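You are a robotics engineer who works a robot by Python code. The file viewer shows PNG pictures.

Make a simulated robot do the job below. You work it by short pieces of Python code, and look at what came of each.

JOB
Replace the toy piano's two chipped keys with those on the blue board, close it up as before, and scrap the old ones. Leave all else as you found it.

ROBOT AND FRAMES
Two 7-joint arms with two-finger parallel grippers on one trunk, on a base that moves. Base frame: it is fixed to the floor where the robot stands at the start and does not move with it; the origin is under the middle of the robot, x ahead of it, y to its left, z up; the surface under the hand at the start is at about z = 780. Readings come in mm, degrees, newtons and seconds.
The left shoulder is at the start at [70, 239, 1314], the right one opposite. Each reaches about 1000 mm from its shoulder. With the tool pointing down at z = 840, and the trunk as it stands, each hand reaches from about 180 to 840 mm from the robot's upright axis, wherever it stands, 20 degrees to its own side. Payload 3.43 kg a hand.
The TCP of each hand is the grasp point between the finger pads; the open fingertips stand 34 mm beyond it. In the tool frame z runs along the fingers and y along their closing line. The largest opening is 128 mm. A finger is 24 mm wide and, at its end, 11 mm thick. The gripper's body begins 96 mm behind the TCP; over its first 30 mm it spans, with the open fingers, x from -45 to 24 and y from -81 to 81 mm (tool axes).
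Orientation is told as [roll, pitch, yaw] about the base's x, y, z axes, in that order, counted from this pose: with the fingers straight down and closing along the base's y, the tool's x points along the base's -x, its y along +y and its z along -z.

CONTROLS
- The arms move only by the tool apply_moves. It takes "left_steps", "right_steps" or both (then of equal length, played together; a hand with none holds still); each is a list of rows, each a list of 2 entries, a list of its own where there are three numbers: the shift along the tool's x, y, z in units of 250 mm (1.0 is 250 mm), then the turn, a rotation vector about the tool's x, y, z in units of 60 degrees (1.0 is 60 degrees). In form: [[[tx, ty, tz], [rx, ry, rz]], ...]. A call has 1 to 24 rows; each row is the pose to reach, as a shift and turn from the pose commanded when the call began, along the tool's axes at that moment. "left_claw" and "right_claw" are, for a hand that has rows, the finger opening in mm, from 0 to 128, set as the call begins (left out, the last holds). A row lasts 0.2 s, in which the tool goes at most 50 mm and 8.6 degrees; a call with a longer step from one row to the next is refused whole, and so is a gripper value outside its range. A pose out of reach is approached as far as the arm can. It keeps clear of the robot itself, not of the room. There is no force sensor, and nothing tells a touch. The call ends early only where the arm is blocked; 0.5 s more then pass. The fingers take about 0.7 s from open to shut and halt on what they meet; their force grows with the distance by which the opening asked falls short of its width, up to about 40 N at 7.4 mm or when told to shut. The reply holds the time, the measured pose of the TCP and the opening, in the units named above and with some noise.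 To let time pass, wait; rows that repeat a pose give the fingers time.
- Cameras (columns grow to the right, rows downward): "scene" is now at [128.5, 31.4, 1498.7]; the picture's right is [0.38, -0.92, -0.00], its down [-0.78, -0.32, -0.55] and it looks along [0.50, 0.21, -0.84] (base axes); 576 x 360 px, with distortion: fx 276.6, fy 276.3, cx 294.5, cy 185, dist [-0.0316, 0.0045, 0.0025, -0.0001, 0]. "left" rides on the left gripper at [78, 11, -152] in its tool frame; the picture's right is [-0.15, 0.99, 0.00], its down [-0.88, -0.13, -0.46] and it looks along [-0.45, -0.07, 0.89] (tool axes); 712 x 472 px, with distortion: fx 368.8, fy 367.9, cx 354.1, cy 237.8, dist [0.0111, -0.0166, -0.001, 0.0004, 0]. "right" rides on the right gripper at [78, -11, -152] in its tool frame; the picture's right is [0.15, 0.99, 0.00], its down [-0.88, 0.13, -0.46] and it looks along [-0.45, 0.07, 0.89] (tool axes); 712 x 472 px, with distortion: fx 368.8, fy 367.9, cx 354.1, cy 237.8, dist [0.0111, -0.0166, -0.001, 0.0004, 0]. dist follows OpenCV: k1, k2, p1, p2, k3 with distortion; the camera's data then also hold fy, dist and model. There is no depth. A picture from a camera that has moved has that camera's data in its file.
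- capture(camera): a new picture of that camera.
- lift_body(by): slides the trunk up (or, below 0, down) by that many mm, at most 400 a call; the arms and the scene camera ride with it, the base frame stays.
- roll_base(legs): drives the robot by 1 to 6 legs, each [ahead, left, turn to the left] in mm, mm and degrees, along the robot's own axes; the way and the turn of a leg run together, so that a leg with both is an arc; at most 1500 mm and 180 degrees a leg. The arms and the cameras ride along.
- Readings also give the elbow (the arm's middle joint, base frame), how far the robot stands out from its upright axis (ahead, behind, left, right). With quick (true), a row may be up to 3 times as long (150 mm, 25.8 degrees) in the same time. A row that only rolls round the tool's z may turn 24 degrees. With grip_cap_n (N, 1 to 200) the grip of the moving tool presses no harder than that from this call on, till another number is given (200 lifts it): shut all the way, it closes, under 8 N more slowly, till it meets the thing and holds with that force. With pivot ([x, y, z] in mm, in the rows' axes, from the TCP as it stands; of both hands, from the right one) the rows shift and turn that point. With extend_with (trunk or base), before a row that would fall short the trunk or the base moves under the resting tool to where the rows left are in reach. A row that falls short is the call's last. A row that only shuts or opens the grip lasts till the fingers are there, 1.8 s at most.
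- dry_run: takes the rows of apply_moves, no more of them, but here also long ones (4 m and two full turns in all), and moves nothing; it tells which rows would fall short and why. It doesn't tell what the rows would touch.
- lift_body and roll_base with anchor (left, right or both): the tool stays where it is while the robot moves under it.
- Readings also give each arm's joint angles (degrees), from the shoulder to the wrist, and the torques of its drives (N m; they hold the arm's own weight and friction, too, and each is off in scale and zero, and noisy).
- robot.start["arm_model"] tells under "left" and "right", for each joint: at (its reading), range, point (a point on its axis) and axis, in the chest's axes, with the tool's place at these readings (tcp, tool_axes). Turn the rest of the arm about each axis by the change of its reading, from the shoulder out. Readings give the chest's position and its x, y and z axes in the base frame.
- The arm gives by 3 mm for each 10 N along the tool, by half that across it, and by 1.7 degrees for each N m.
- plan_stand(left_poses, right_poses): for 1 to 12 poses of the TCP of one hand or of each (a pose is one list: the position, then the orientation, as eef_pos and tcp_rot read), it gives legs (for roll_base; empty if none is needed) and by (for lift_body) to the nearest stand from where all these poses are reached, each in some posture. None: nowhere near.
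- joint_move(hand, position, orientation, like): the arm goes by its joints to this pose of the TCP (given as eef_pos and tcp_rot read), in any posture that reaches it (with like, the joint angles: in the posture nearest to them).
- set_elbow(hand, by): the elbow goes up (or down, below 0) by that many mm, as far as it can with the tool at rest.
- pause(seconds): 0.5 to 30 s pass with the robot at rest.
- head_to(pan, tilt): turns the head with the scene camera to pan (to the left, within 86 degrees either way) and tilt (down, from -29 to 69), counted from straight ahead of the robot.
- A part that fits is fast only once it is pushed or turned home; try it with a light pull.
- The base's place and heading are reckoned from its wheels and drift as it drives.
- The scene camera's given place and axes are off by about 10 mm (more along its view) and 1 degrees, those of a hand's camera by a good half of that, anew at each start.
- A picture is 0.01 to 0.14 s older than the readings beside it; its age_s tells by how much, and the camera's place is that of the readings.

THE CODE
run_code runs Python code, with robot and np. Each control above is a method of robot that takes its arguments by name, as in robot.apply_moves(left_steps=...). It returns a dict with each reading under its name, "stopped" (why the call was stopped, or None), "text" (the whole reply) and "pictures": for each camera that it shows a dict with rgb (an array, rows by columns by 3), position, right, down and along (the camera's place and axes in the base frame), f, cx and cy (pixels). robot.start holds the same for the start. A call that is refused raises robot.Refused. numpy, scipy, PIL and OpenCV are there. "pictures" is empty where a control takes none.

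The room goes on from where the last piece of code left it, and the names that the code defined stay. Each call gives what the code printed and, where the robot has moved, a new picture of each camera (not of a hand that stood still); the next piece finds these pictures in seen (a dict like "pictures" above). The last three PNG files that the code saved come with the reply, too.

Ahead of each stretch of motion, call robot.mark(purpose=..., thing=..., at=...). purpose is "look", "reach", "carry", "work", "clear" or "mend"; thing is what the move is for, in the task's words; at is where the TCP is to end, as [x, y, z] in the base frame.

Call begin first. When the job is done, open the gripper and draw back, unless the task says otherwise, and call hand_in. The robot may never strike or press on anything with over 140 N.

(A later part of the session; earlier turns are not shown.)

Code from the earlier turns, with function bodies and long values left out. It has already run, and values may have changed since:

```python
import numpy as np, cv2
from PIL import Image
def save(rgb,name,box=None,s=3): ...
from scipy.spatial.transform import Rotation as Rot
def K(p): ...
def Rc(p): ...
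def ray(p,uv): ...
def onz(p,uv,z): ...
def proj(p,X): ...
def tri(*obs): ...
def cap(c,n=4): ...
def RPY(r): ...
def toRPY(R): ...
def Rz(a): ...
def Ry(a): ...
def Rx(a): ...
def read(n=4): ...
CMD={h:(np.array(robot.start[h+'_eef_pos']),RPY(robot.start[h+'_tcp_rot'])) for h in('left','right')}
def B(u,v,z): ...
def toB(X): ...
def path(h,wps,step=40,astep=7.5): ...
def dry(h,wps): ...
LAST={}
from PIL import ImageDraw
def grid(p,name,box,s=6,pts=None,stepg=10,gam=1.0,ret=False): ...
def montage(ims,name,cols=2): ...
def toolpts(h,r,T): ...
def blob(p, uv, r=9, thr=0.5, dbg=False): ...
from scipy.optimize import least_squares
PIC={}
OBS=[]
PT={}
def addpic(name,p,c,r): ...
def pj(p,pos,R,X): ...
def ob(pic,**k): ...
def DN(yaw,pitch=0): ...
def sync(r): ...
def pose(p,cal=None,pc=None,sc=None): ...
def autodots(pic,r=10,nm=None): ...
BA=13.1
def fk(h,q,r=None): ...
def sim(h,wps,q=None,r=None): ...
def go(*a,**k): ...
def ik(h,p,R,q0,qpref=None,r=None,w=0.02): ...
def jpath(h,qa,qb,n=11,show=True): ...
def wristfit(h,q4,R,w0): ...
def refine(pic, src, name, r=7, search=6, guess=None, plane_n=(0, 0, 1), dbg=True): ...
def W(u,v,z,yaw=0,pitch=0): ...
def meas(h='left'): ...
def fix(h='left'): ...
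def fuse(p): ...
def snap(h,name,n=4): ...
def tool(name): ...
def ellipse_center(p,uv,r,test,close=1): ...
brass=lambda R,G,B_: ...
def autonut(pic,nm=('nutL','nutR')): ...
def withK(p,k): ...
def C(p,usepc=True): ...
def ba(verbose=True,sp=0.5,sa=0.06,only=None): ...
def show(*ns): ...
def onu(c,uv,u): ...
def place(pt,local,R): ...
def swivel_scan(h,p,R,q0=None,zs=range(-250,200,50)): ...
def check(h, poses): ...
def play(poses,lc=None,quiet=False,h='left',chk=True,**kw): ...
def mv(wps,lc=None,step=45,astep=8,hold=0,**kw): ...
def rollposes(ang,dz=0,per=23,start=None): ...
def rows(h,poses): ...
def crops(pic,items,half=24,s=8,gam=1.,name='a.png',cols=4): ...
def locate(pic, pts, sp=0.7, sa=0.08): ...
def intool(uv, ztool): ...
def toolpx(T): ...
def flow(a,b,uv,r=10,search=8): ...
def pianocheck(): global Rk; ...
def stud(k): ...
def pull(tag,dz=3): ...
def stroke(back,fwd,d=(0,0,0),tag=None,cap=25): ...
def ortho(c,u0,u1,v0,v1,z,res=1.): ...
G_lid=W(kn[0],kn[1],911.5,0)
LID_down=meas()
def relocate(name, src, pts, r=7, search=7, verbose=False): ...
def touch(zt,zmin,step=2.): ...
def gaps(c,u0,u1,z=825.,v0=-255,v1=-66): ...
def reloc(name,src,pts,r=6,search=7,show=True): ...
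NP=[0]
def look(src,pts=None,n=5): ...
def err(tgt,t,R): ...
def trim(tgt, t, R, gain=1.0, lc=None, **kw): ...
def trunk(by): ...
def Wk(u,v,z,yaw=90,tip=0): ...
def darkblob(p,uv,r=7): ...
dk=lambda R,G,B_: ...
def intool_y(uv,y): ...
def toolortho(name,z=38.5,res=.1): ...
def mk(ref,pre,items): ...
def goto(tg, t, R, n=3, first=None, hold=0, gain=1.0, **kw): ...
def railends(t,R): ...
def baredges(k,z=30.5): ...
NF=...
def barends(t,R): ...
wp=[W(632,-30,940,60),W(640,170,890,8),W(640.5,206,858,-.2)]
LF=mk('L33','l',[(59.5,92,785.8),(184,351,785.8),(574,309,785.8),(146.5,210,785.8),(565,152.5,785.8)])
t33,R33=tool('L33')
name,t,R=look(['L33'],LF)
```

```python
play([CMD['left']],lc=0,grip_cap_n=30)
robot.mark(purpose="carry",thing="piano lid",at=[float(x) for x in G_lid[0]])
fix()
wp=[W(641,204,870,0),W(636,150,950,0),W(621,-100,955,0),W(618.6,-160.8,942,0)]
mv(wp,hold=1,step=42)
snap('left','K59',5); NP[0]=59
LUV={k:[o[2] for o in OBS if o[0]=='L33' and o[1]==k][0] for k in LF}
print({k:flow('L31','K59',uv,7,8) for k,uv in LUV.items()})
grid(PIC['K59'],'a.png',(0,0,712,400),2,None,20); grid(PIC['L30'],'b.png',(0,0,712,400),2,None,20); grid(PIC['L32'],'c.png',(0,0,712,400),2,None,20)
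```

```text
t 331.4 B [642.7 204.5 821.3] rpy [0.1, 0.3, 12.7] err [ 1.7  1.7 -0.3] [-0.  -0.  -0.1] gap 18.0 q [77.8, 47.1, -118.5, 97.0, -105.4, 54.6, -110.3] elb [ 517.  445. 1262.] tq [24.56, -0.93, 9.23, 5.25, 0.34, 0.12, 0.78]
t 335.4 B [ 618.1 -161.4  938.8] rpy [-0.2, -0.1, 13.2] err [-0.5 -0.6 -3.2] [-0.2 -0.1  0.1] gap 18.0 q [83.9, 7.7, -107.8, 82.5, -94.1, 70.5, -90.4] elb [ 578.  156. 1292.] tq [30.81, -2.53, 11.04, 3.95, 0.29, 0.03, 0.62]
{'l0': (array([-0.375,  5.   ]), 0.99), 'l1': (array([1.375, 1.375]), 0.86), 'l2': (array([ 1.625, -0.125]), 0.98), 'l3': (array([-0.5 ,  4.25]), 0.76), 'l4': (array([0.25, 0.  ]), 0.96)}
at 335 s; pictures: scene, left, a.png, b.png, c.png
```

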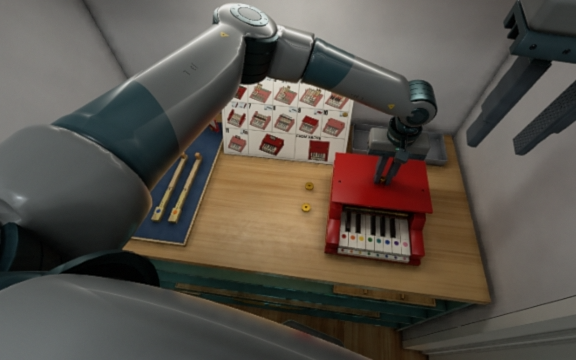

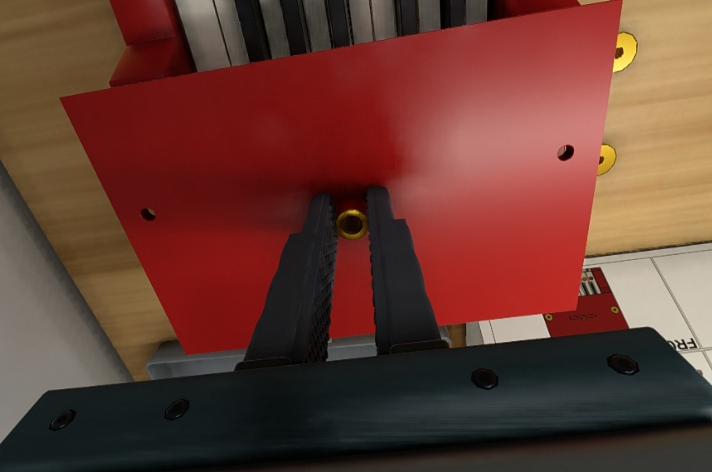

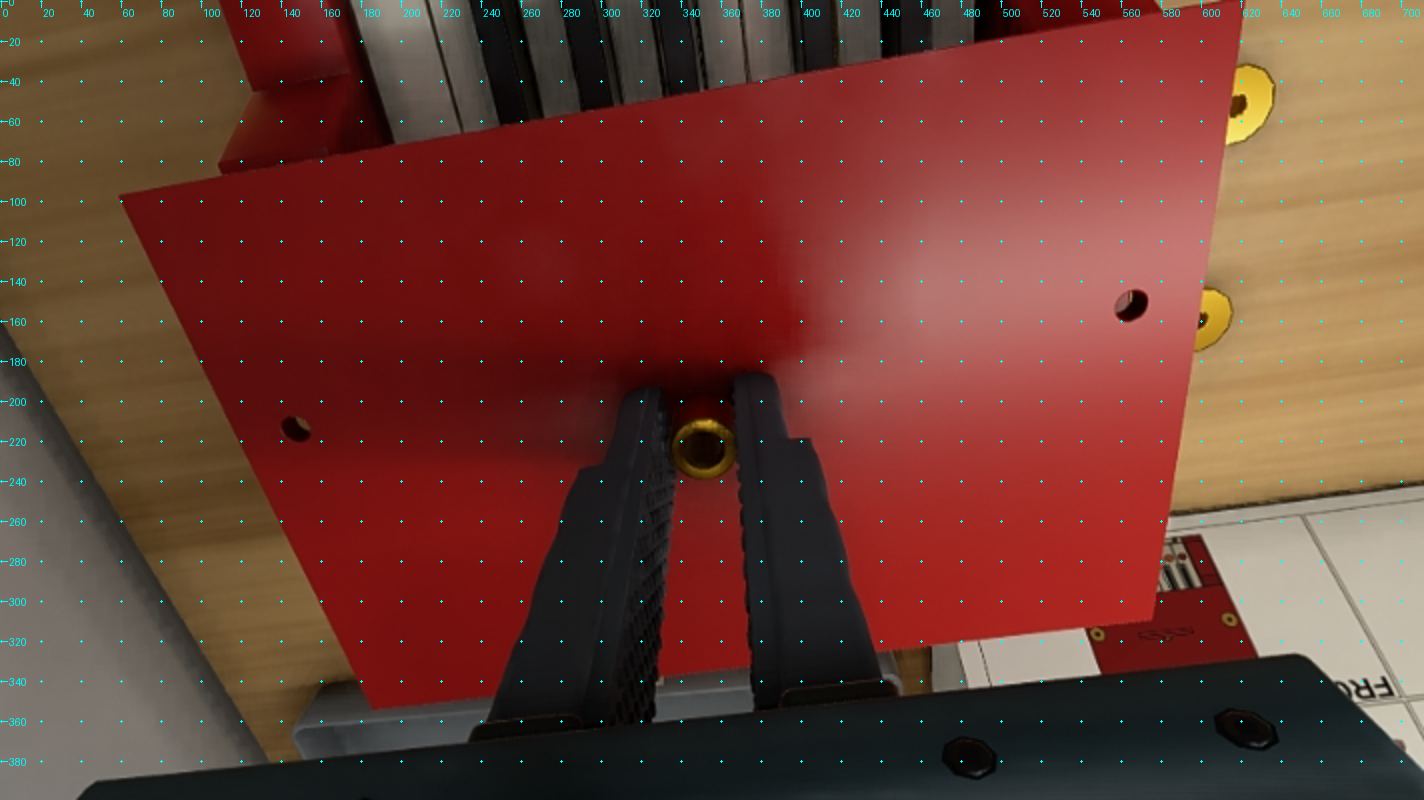

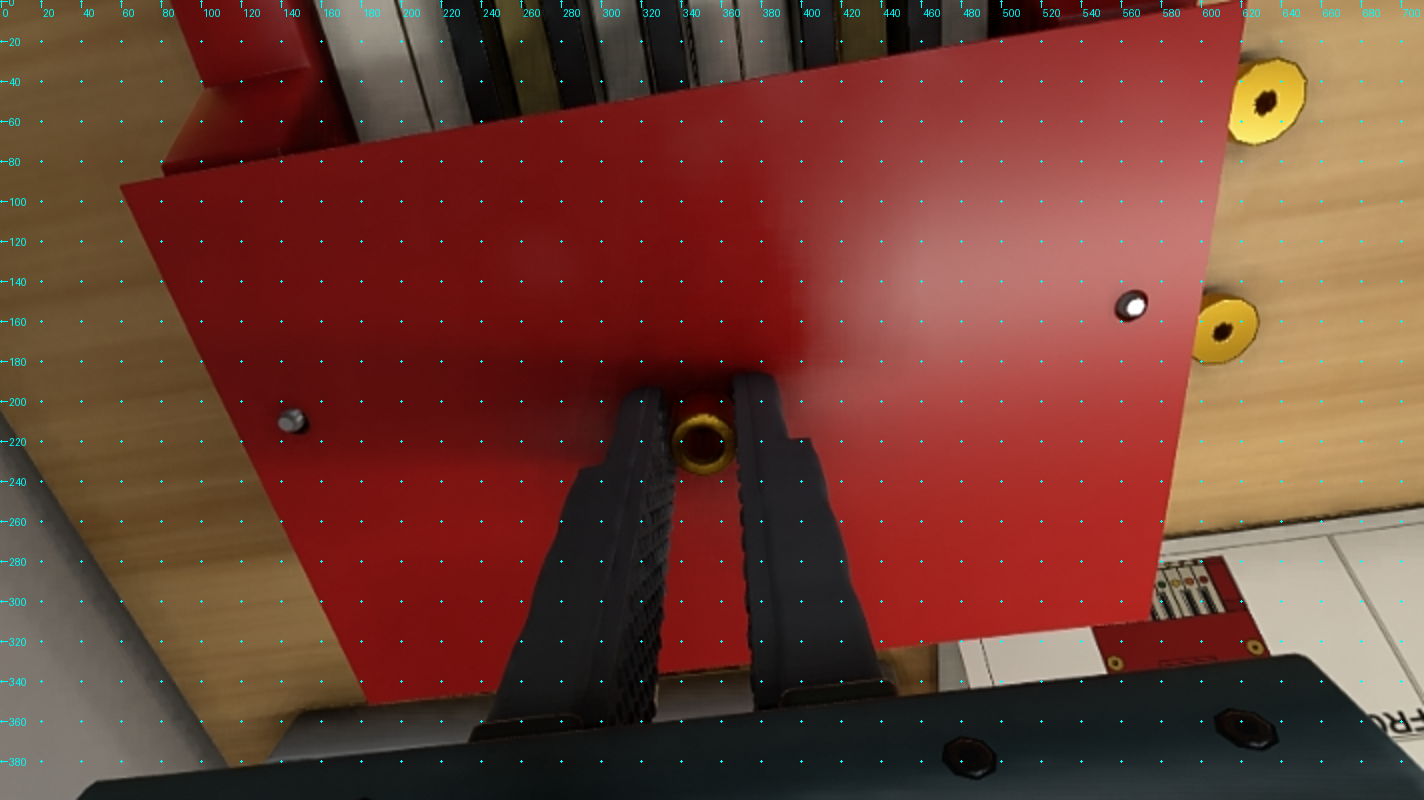

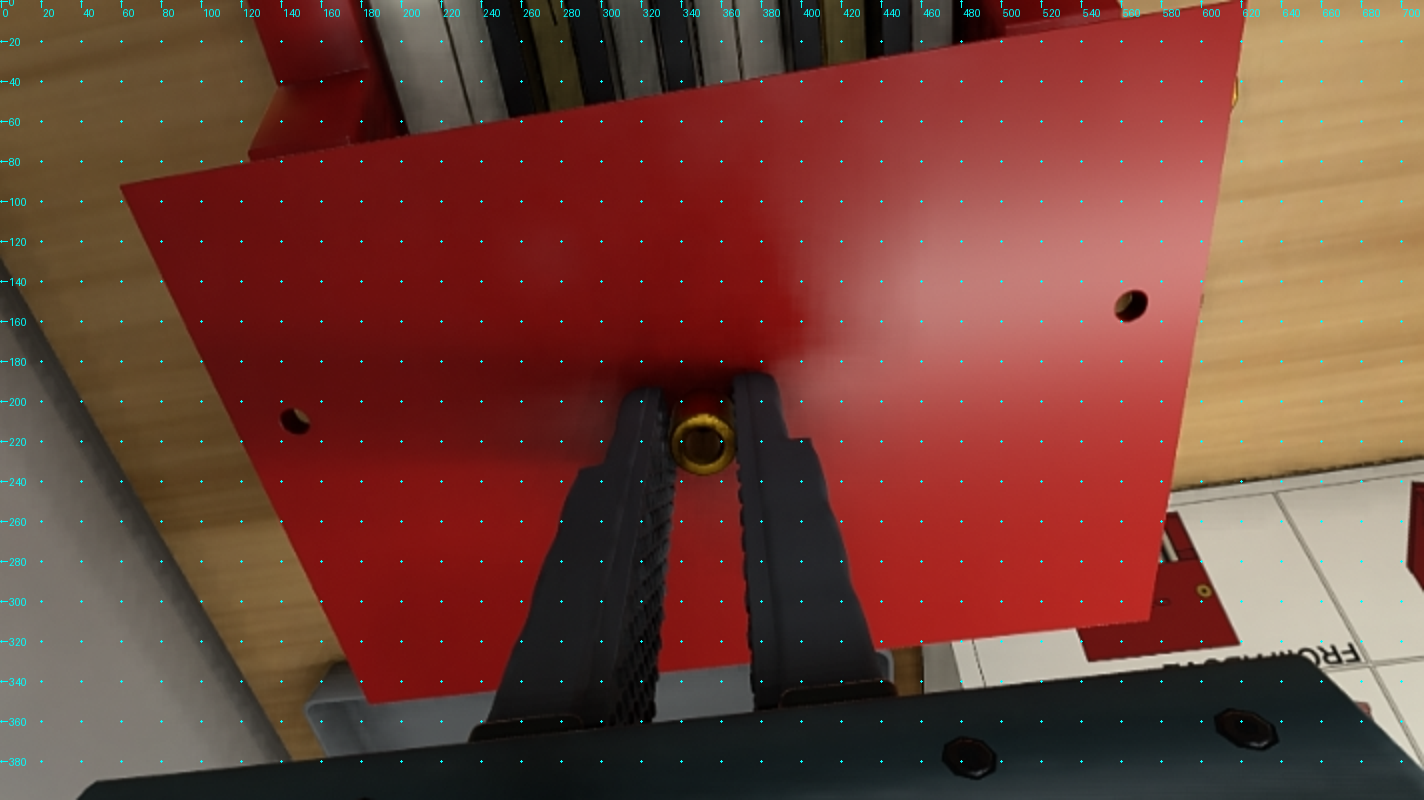

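```python
def onsheet(c,uv):
    o,d=ray(c,np.array(uv,float)); o=toB(o); d=toB(d); s=(751+.58*(o[2]-780)-o[0])/(d[0]-.58*d[2]); return B(*(o+s*d))
c=C('L30'); MF=mk('L30','m',[(80.5,81,867),(102,42,836),(154,33,836),(632,50.5,792.5),(610.5,165,792.5),(150,356.5,800)])
for i,uv in enumerate([(610.5,277.5),(627,323),(557,331),(663.5,268),(601,289)]):
    k='ms%d'%i; PT[k]=onsheet(c,uv); ob('L30',**{k:uv}); MF.append(k)
# triangulate these over the four pictures taken while the lid came off
for k in MF:
    for pic,src_ in(('L29','L30'),('L31','L30'),('L32','L30'),('L28','L30')):
        uv=proj(C(pic),PT[k])
        if 8<uv[0]<703 and 8<uv[1]<358: refine(pic,src_,k,r=5,search=6,dbg=False)
    o=[(o[0],o[2]) for o in OBS if o[1]==k]
    print(k,toB(PT[k]).round(1),[(n,(uv-proj(C(n),PT[k])).round(1).tolist()) for n,uv in o])
```

```text
m0 [ 536.  -288.7  867. ] [('L30', [-0.0, -0.0]), ('L29', [-0.2, -2.8]), ('L31', [-0.5, -1.2]), ('L32', [-1.8, -2.2]), ('L28', [-1.8, -4.0])]
m1 [ 517.9 -288.4  836. ] [('L30', [-0.0, -0.0]), ('L29', [-0.2, -2.5]), ('L31', [-0.8, -1.0]), ('L32', [-1.5, -1.5]), ('L28', [-1.5, -3.5])]
m2 [ 518.2 -257.3  836. ] [('L30', [0.0, 0.0]), ('L29', [-0.2, -2.8]), ('L31', [-1.0, -1.2]), ('L32', [-1.5, -1.8]), ('L28', [-1.5, -3.5])]
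m3 [571.1  36.2 792.5] [('L30', [0.0, -0.0]), ('L29', [0.8, -1.5]), ('L31', [-0.5, -0.8]), ('L28', [0.2, -1.2])]
m4 [650.8  35.  792.5] [('L30', [-0.0, 0.0]), ('L29', [0.5, -1.2]), ('L31', [-0.2, -0.8]), ('L28', [0.0, -1.0])]
m5 [ 785.  -391.5  800. ] [('L30', [-0.0, 0.0]), ('L31', [-0.8, -0.2]), ('L32', [-2.2, 1.2]), ('L28', [-1.8, -1.2])]
ms0 [758.3  52.7 792.6] [('L30', [-0.0, -0.0]), ('L29', [0.0, -1.0]), ('L31', [-0.5, -0.8]), ('L32', [0.5, -0.5]), ('L28', [-0.5, -0.5])]
ms1 [779.4  48.3 829. ] [('L30', [-0.0, -0.0]), ('L31', [-0.5, -0.8]), ('L32', [0.2, -0.8]), ('L28', [-0.8, -0.8])]
ms2 [779.6  -9.1 829.2] [('L30', [0.0, 0.0]), ('L31', [-0.5, -1.0]), ('L28', [-1.0, -1.0])]
ms3 [756.8 100.1 790. ] [('L30', [0.0, 0.0]), ('L29', [0.2, -0.8]), ('L31', [-0.2, -0.5]), ('L32', [0.2, -0.8]), ('L28', [-0.5, -0.2])]
ms4 [763.2  40.4 801. ] [('L30', [-0.0, -0.0]), ('L29', [0.0, -1.0]), ('L31', [-0.5, -0.8]), ('L28', [-0.8, -0.8])]
at 335 s; pictures: none, as the robot has not moved
```

```python
for k in('L29','L31','L32','L28'): reloc(k,['L30'],MF,r=5)
LM=np.array([intool(uv,37.) for uv in LUV.values()])   # lid features in the tool frame of the first grip
def lidpose(k,ref='L32'):
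    uv=np.array([u+flow(ref,k,u,7,8)[0] for u in LUV.values()])
    red=lambda R,G,B_:~((R>1.9*G)&(R>0.72*np.percentile(R,60)))
    f=lambda x:np.r_[(toolpx(LM@Rot.from_rotvec(np.radians(x[:3])).as_matrix().T+x[3:])-uv).ravel(),x[:2]*.3]
    s=least_squares(f,np.zeros(6),loss='soft_l1',f_scale=.5); print('lid in hand',s.x.round(2),'res',s.fun[:-2].round(1))
    return Rot.from_rotvec(np.radians(s.x[:3])).as_matrix(),s.x[3:]
for k in('L29','L30','L31','L32'):
    tt,RR=tool(k); print(k,[toB(tt+RR@LM[i]).round(2) for i in(3,4)])
t,R=reloc('K59',['L31','L30'],MF,r=5)
Rl,tl=lidpose('K59'); LN=LM@Rl.T+tl
print([toB(t+R@LN[i]).round(2) for i in range(5)])
t29,R29=tool('L29'); print([toB(t29+R29@LM[i]).round(2) for i in range(5)])
```

```text
L29 8 pts rms 0.09 bad [] pc [ 0.01  0.05 -0.07  0.93 -0.07  0.1 ] tool [ 619.51 -160.7   910.9 ] [0.04 0.22 0.21]
L31 10 pts rms 0.07 bad [] pc [-0.    0.03 -0.01  0.41  0.38  0.21] tool [ 619.81 -160.64  929.01] [0.05 0.26 0.28]
L32 7 pts rms 0.18 bad [] pc [-0.11 -0.11  0.01  1.53 -0.14 -0.74] tool [ 620.27 -162.15  957.02] [0.17 0.33 0.24]
L28 10 pts rms 0.12 bad [] pc [-0.    0.03 -0.22  0.69  0.59 -0.12] tool [ 619.09 -160.79  944.84] [ 0.19 -0.19 -0.  ]
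L29 [array([ 604.1 , -273.95,  873.88]), array([604.94, -47.75, 874.03])]
L30 [array([ 604.32, -273.96,  882.05]), array([605.05, -47.75, 882.  ])]
L31 [array([ 604.52, -273.91,  891.97]), array([605.07, -47.7 , 892.18])]
L32 [array([ 604.86, -275.33,  919.77]), array([605.58, -49.12, 920.43])]
K59 8 pts rms 0.11 bad [] pc [ 0.04 -0.   -0.21  0.61 -0.65  0.08] tool [ 617.68 -162.15  939.25] [-0.24 -0.04  0.29]
lid in hand [-0.07  0.18 -0.52 -0.97 -0.19 -0.59] res [-0.   0.   0.3  0.2 -0.1  0.1 -0.1 -0.3  0.   0. ]
[array([ 539.68, -293.14,  903.41]), array([ 709.77, -292.67,  903.  ]), array([707.94, -31.02, 902.24]), array([ 604.49, -275.87,  903.2 ]), array([602.95, -49.67, 902.55])]
[array([ 539.11, -290.54,  874.12]), array([ 709.19, -291.86,  873.46]), array([710.12, -30.21, 873.64]), array([ 604.1 , -273.95,  873.88]), array([604.94, -47.75, 874.03])]
at 335 s; pictures: none, as the robot has not moved
```

```python
tgtP=np.array([t29+R29@m for m in LM])+B(.1,0,0)
Rt,_=Rot.align_vectors(tgtP-tgtP.mean(0),LN-LN.mean(0)); Rt=Rt.as_matrix()
T_l=(tgtP.mean(0)-Rt@LN.mean(0),Rt); print(toB(T_l[0]),toRPY(Rz(-BA)@Rt))
tg=(T_l[0]+[0,0,24],Rt)
goto(tg,t,R,1,gain=.85,quiet=True)
name,t,R=look(['L31','L30'],MF); kL2=name
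herr=lambda t,R:np.array([toB(t+R@LN[i]-tgtP[i]) for i in(3,4)]).round(2)
print(herr(t,R))
```

```text
[ 618.63180892 -160.50593932  910.31368046] [-0.03468311  0.03674474 -0.31586894]
K60 8 pts rms 0.07 bad [] pc [ 0.04  0.03 -0.24  1.72 -0.41  0.28] tool [ 619.91 -160.59  935.95] [ 0.39  0.17 -0.15]
[[ 1.53  0.15 24.84]
 [ 0.87  0.14 26.5 ]]
at 336 s; pictures: scene, left
```

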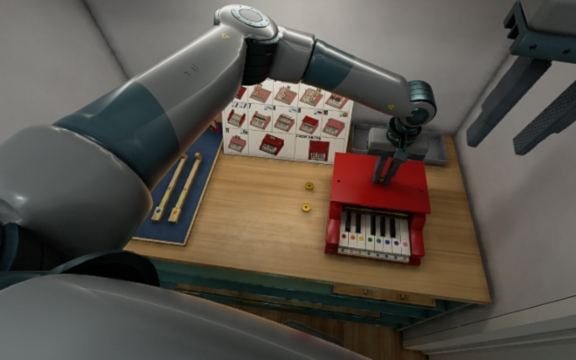

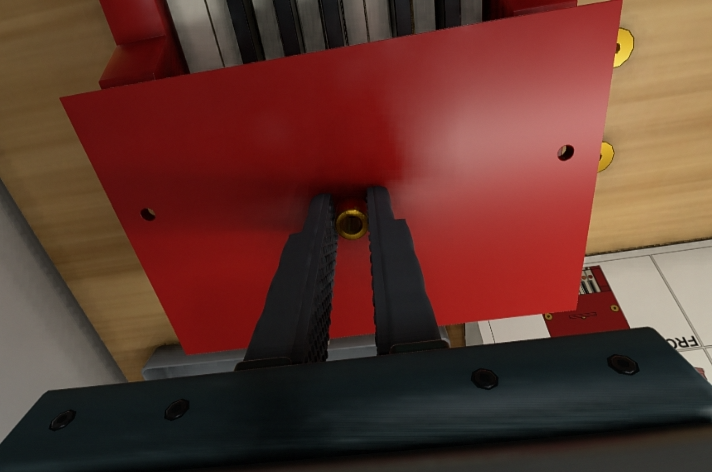

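```python
tg=(T_l[0]+[0,0,23],Rt)
trim(tg,t,R,gain=.8)
name,t,R=look(['L31','L30'],MF); kL3=name
e=herr(t,R); print(e)
if np.abs(e[:,:2]).max()<.8:
    T0=np.array(LAST['left_joint torques'])
    trunk(-float(e[:,2].mean()-11))
    name,t,R=look(['L30','L31'],MF); kL4=name
    print(herr(t,R),(np.array(LAST['left_joint torques'])-T0).round(1)); lidpose(name)
    montage([grid(PIC[k],None,b,12,None,10,0.7,True) for k in('L30',name) for b in((125,190,170,235),(543,130,588,175))],'a.png',2)
```

```text
K61 10 pts rms 0.08 bad [] pc [-0.01  0.07 -0.26  0.54 -0.73  0.4 ] tool [ 619.42 -161.29  933.85] [-0.13  0.06 -0.19]
[[ 1.03 -0.88 23.73]
 [ 0.52 -0.88 23.36]]
at 337 s; pictures: scene
```

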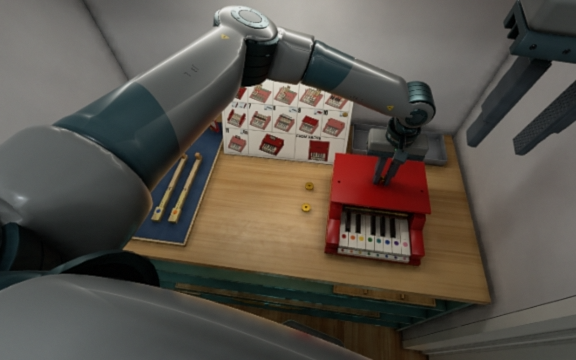

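```python
p,Rc_=CMD['left']
play([(p+B(-.8,.8,-1),Rz(-.08)@Rc_)],quiet=True,chk=False)
name,t,R=look(['L31','L30'],MF); kL3=name
e=herr(t,R); print(e)
if np.linalg.norm(e[:,:2],axis=1).max()<1.0:
    T0=np.array(LAST['left_joint torques'])
    trunk(-float(e[:,2].mean()-11))
    name,t,R=look(['L30','L31'],MF); kL4=name
    print(herr(t,R),(np.array(LAST['left_joint torques'])-T0).round(1)); lidpose(name)
    montage([grid(PIC[k],None,b,12,None,10,0.7,True) for k in('L30',name) for b in((125,190,170,235),(543,130,588,175))],'a.png',2)
```

```text
K62 10 pts rms 0.1 bad [] pc [-0.02  0.05 -0.28  1.36 -0.06  0.31] tool [ 618.14 -160.58  934.22] [-0.13  0.06 -0.19]
[[-0.25 -0.17 24.1 ]
 [-0.77 -0.16 23.71]]
trunk -12.905000000000001 t 338.0 stopped None chest dz -13.3 B [ 616.7 -159.8  920.1] tq [30.8, -2.18, 11.94, 3.72, 0.23, 0.12, 0.69] travel [-812.0, 128.0]
K63 10 pts rms 0.07 bad [] pc [ 0.02 -0.05 -0.25  0.5  -0.87  0.5 ] tool [ 617.41 -160.19  921.02] [-0.05  0.11 -0.19]
[[-1.02  0.28 10.75]
 [-1.51  0.28 10.69]] [-0.6  0.8  0.4 -0.4  0.   0.2 -0. ]
lid in hand [-0.94 -1.33 -1.1   1.21 -4.14  0.63] res [-0.3  0.4 -3.3 -0.   4.  -0.7  2.2 -6.1 -0.2  1.4]
at 338 s; pictures: scene, right, left, a.png
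```

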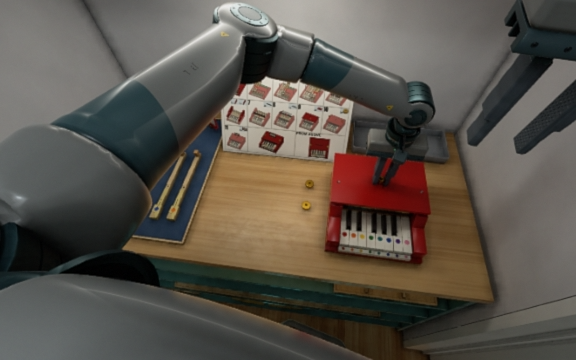

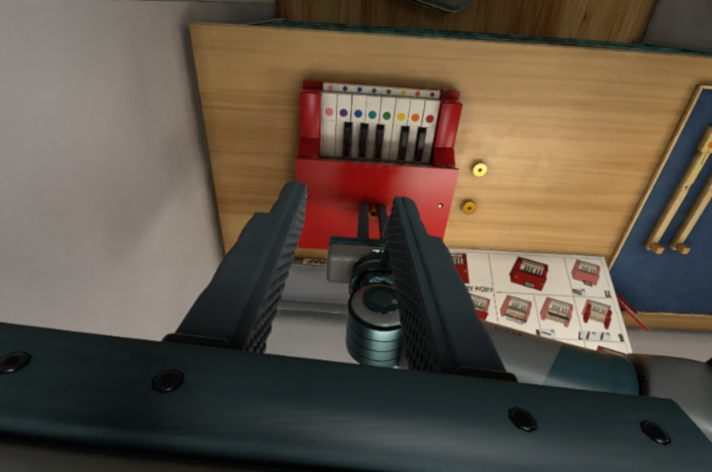

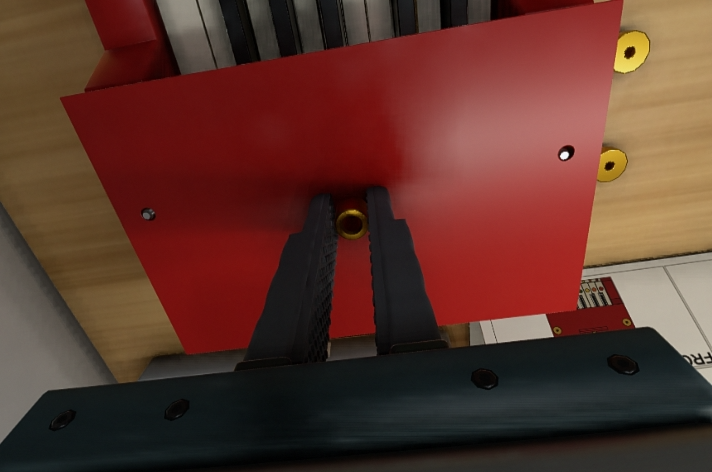

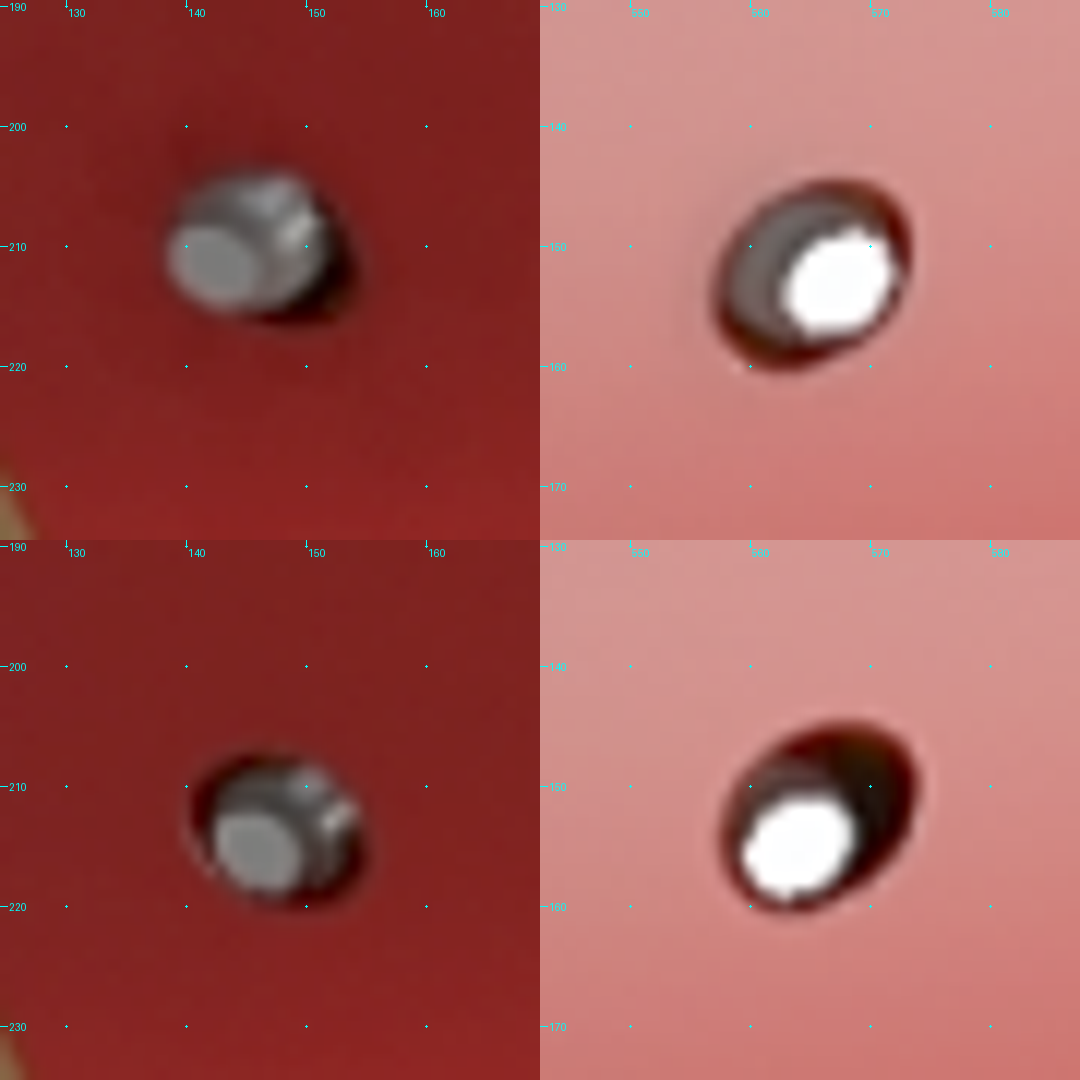

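```python
p,Rc_=CMD['left']
play([(p+B(.9,0,-6),Rc_),(p+B(1.0,0,-11.3),Rc_)],chk=False)
name,t,R=look(['L29','L30'],MF); kL5=name
print(herr(t,R),(np.array(LAST['left_joint torques'])-T0).round(1))
montage([grid(PIC[k],None,b,12,None,10,0.7,True) for k in('L29',name) for b in((120,190,165,235),(548,130,593,175))],'a.png',2)
```

```text
t 338.9 B [ 616.5 -160.1  910.3] rpy [-0.2, -0.1, 12.3] err [-2.1 -1.5  0.6] [-0.1 -0.1  0. ] gap 18.0 q [83.2, 7.3, -109.2, 81.4, -94.4, 69.0, -91.6] elb [ 570.  153. 1269.] tq [30.05, -3.81, 11.25, 3.55, 0.19, 0.29, 0.54]
K64 9 pts rms 0.07 bad [] pc [-0.01  0.06 -0.24  1.02 -0.09 -0.06] tool [ 618.69 -160.18  910.57] [-0.09 -0.15 -0.5 ]
[[-0.2   0.34  0.32]
 [ 0.54  0.33  0.11]] [-1.4 -0.8 -0.3 -0.6 -0.   0.4 -0.2]
at 339 s; pictures: scene, left, a.png
```

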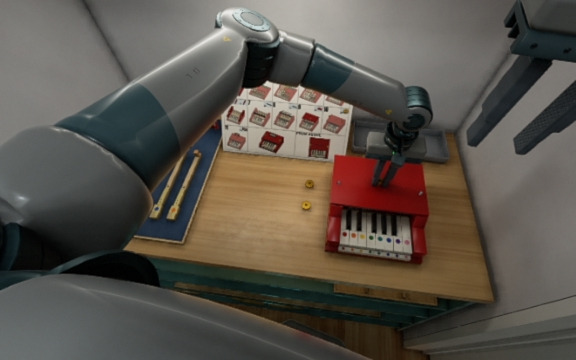

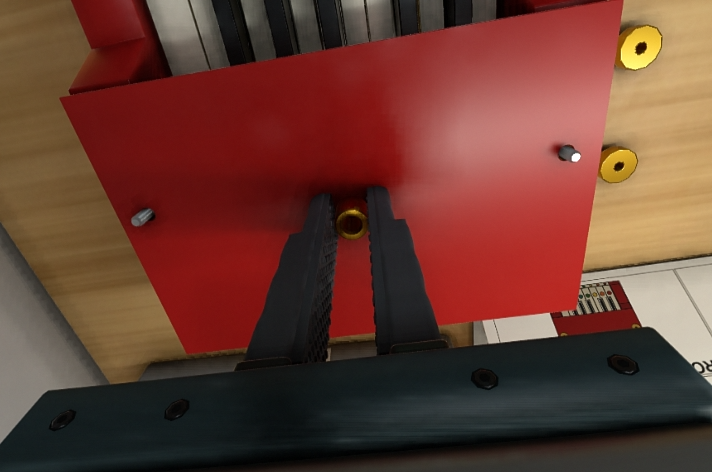

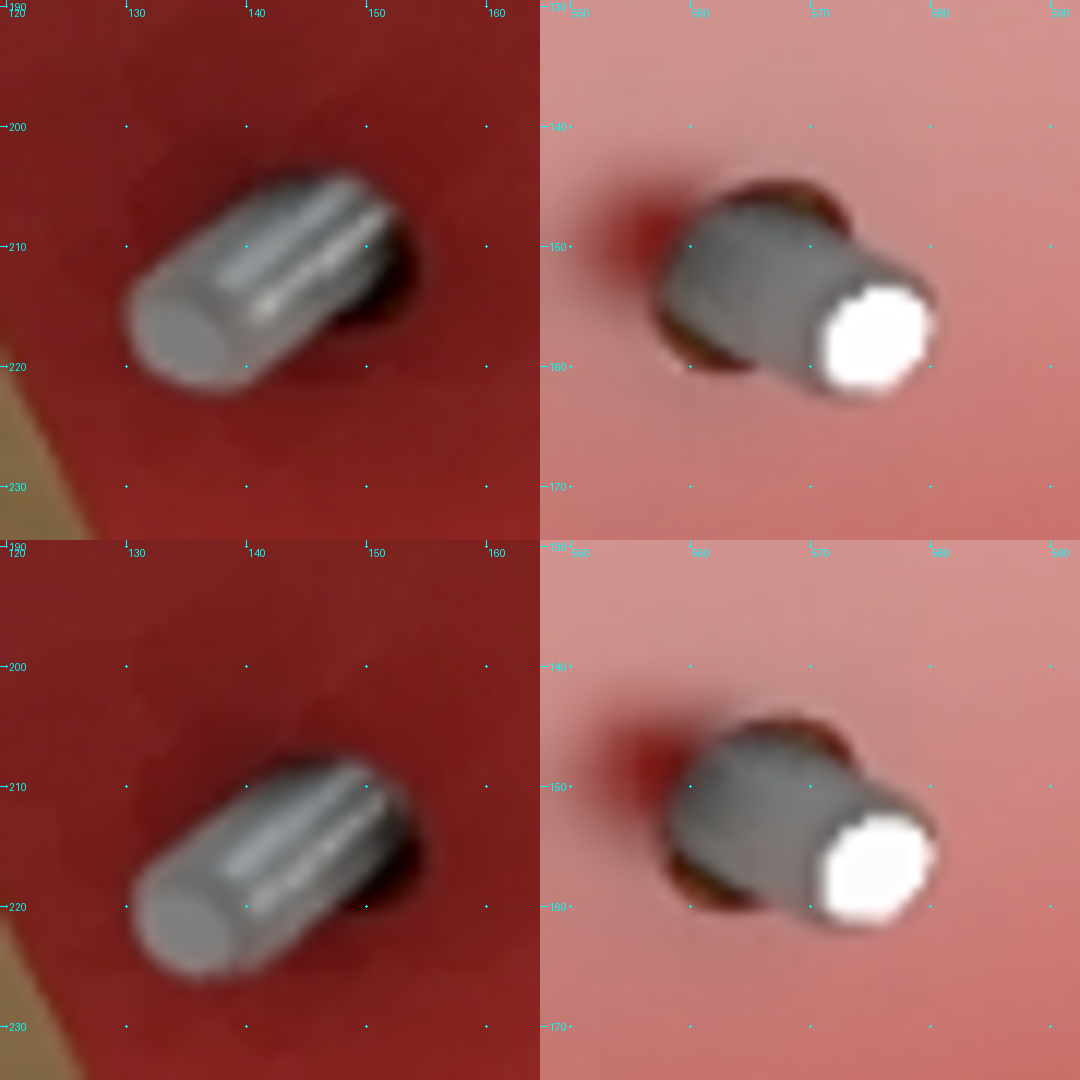

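```python
robot.mark(purpose="clear",thing="piano lid",at=[float(x) for x in B(618,-160,945)])
play([CMD['left']],lc=36,quiet=True)
ks=[k for k in PIC if PIC[k]['cam']=='left']; i0=ks.index('L14'); i1=ks.index('L28')
print([(k,toB(tool(k)[0]).round(1).tolist(),round(toRPY(Rz(-BA)@tool(k)[1])[2],1)) for k in ks[i0:i1+1]])
sel=[k for k in ks[i0:i1] if k.startswith('L')]
ims=[]
for k in sel[:15]:
    im=Image.fromarray(PIC[k]['rgb']).crop((56,0,656,380)); ImageDraw.Draw(im).text((5,5),k,fill=(0,255,255)); ims.append(im)
montage(ims,'a.png',3)
```

```text
[('L14', [605.6, -47.8, 964.0], np.float64(-150.0)), ('L15', [604.6, -47.3, 964.8], np.float64(-74.9)), ('L16', [602.0, -49.5, 910.7], np.float64(-74.9)), ('L17', [603.3, -48.6, 910.4], np.float64(-74.9)), ('L18', [601.4, -49.3, 910.3], np.float64(14.7)), ('L19', [603.4, -49.7, 911.3], np.float64(-110.4)), ('L20', [603.4, -49.8, 911.3], np.float64(-110.4)), ('N2o', [604.3, -47.8, 912.9], np.float64(-78.3)), ('N2c', [603.3, -48.1, 913.1], np.float64(-78.3)), ('N2e', [602.5, -50.4, 913.7], np.float64(-110.1)), ('pa', [601.9, -274.1, 916.4], np.float64(-103.9)), ('N2p', [602.4, -50.4, 913.7], np.float64(-110.0)), ('N3o', [604.8, -47.9, 913.1], np.float64(-78.0)), ('N3c', [603.0, -48.3, 912.9], np.float64(-78.2)), ('N3e', [602.4, -50.4, 913.9], np.float64(-110.1)), ('N3p', [602.5, -50.4, 914.0], np.float64(-110.0)), ('N4o', [603.1, -48.9, 913.1], np.float64(-78.1)), ('N4e', [603.3, -50.0, 914.6], np.float64(-109.9)), ('N4p', [603.2, -50.0, 914.6], np.float64(-109.9)), ('N5o', [602.9, -48.1, 914.4], np.float64(-78.1)), ('N5e', [603.3, -49.7, 915.4], np.float64(-109.8)), ('N5p', [602.6, -49.6, 916.6], np.float64(-109.7)), ('N5q', [602.6, -48.9, 921.1], np.float64(-109.8)), ('L21', [603.3, -49.3, 950.1], np.float64(-110.1)), ('L22',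 [649.1, 34.0, 815.7], np.float64(179.9)), ('L23', [649.4, 34.1, 814.4], np.float64(-180.0)), ('L24', [601.6, -272.8, 953.9], np.float64(-71.9)), ('L25', [603.3, -274.6, 911.5], np.float64(-71.9)), ('M1e', [602.1, -274.0, 912.5], np.float64(-104.2)), ('M2o', [602.8, -272.9, 913.2], np.float64(-72.0)), ('M2e', [602.9, -274.2, 912.8], np.float64(-104.0)), ('M3o', [601.8, -274.1, 913.8], np.float64(-72.4)), ('M3e', [601.2, -273.5, 914.0], np.float64(-104.0)), ('M4o', [601.1, -274.8, 915.6], np.float64(-72.2)), ('M4e', [602.3, -273.9, 916.2], np.float64(-103.9)), ('M5o', [602.4, -274.8, 915.5], np.float64(-72.4)), ('M5e', [601.9, -274.1, 916.4], np.float64(-103.9)), ('M5p', [601.4, -274.0, 917.2], np.float64(-103.9)), ('L26', [601.0, -274.1, 950.6], np.float64(-104.1)), ('L27', [569.8, 34.4, 813.5], np.float64(150.0)), ('L28', [619.1, -160.8, 944.8], np.float64(-0.0))]
at 340 s; pictures: scene, left, a.png
```

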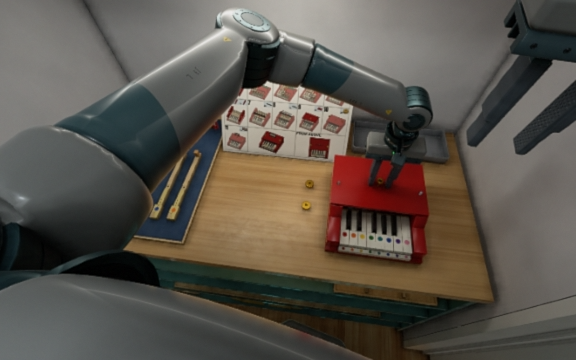

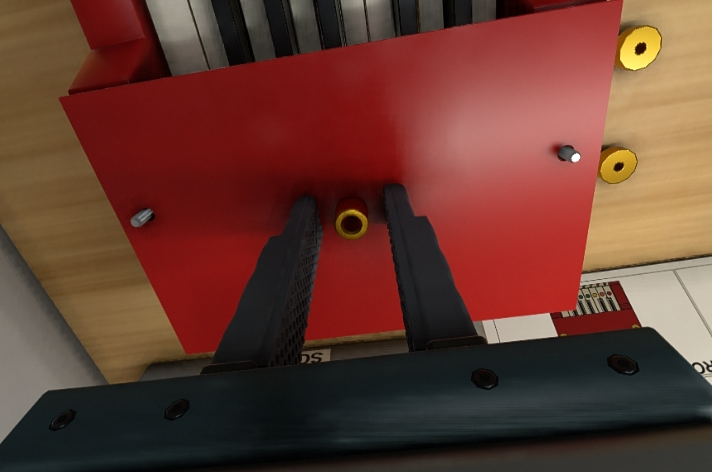

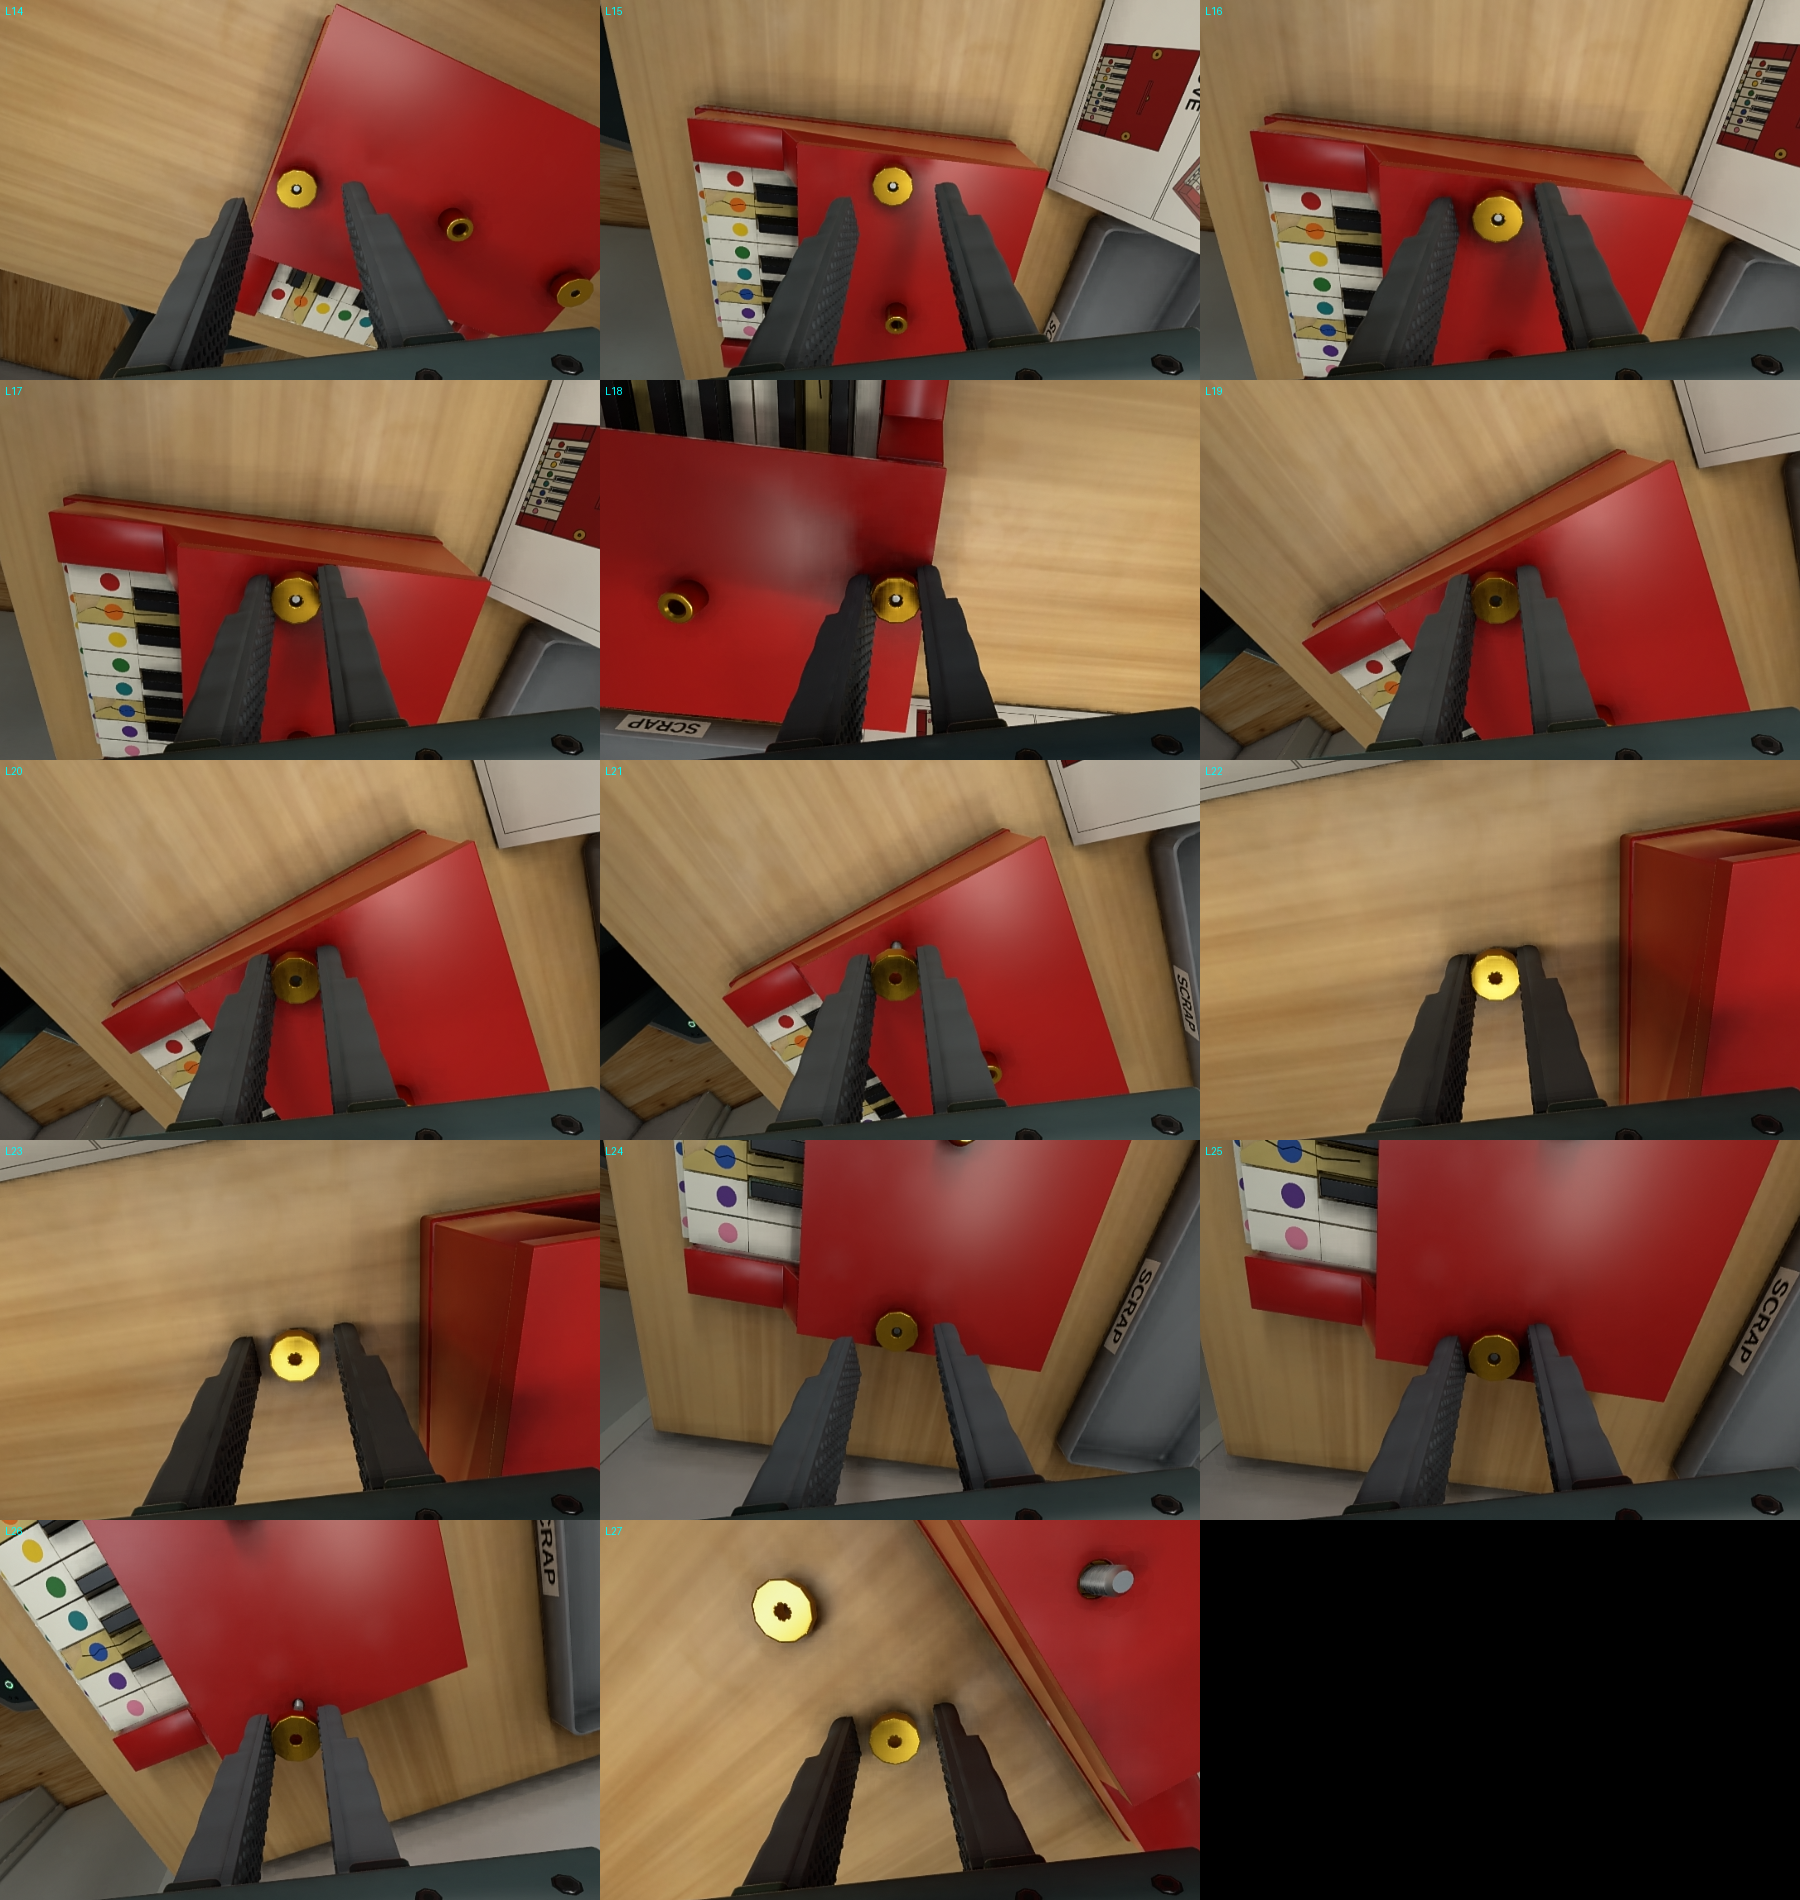

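```python
robot.mark(purpose="reach",thing="left lid nut",at=[float(x) for x in B(649.6,34.1,814.4)])
fix()
wp=[W(617,-160,942,0),W(630,-60,945,60),W(648,25,925,110),W(651,34,850,149.8)]
sim('left',wp)
mv(wp,hold=1,astep=8.3)
snap('left','K65',5); NP[0]=65
c=C('K65'); t,R=tool('K65')
def nutpos(k,guess,z):
    c=C(k); b,a=ellipse_center(PIC[k],proj(c,guess),34,brass); h,ha=ellipse_center(PIC[k],b+[0,1],10,lambda R,G,B_:(R<0.6*np.percentile(R,80)))
    return onz(c,h,z),b,a,h,ha
for k in('L22','L23','K65'):
    o=nutpos(k,B(649.4,34.1,792),792); print(k,toB(o[0]).round(2),o[1:],toB(tool(k)[0]).round(2))
save(PIC['K65']['rgb'],'a.png',None,2)
```

```text
left elbow v extreme 330.0 worst swivel 345.0 miss 0.0 dist 621.0 q end [  76.   30. -108.   91. -103.   66.   49.]
t 344.2 B [651.7  33.8 849.3] rpy [0.0, -0.1, 162.9] err [ 0.7 -0.2 -0.7] [ 0.   0.1 -0. ] gap 36.0 q [75.9, 30.4, -107.4, 91.8, -104.1, 66.4, 49.3] elb [ 561.  332. 1230.] tq [27.29, -0.7, 10.36, 5.37, 0.19, -0.1, 0.7]
L22 [649.22  34.04 792.  ] (array([351.64585478, 217.180655  ]), np.float64(25.058648822016117), array([350.94135139, 217.77472055]), np.float64(6.802521569533504)) [649.06  33.97 815.65]
L23 [649.65  34.33 792.  ] (array([350.83727329, 214.57807554]), np.float64(27.633593138985212), array([350.61741272, 218.68283717]), np.float64(6.7658658357084205)) [649.44  34.05 814.42]
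K65 [649.8   35.13 792.  ] (array([351.20865176, 192.41969704]), np.float64(24.891169098474705), array([351.25099175, 197.72131863]), np.float64(5.598533433423448)) [651.2   33.53 849.03]
at 344 s; pictures: scene, left, a.png
```

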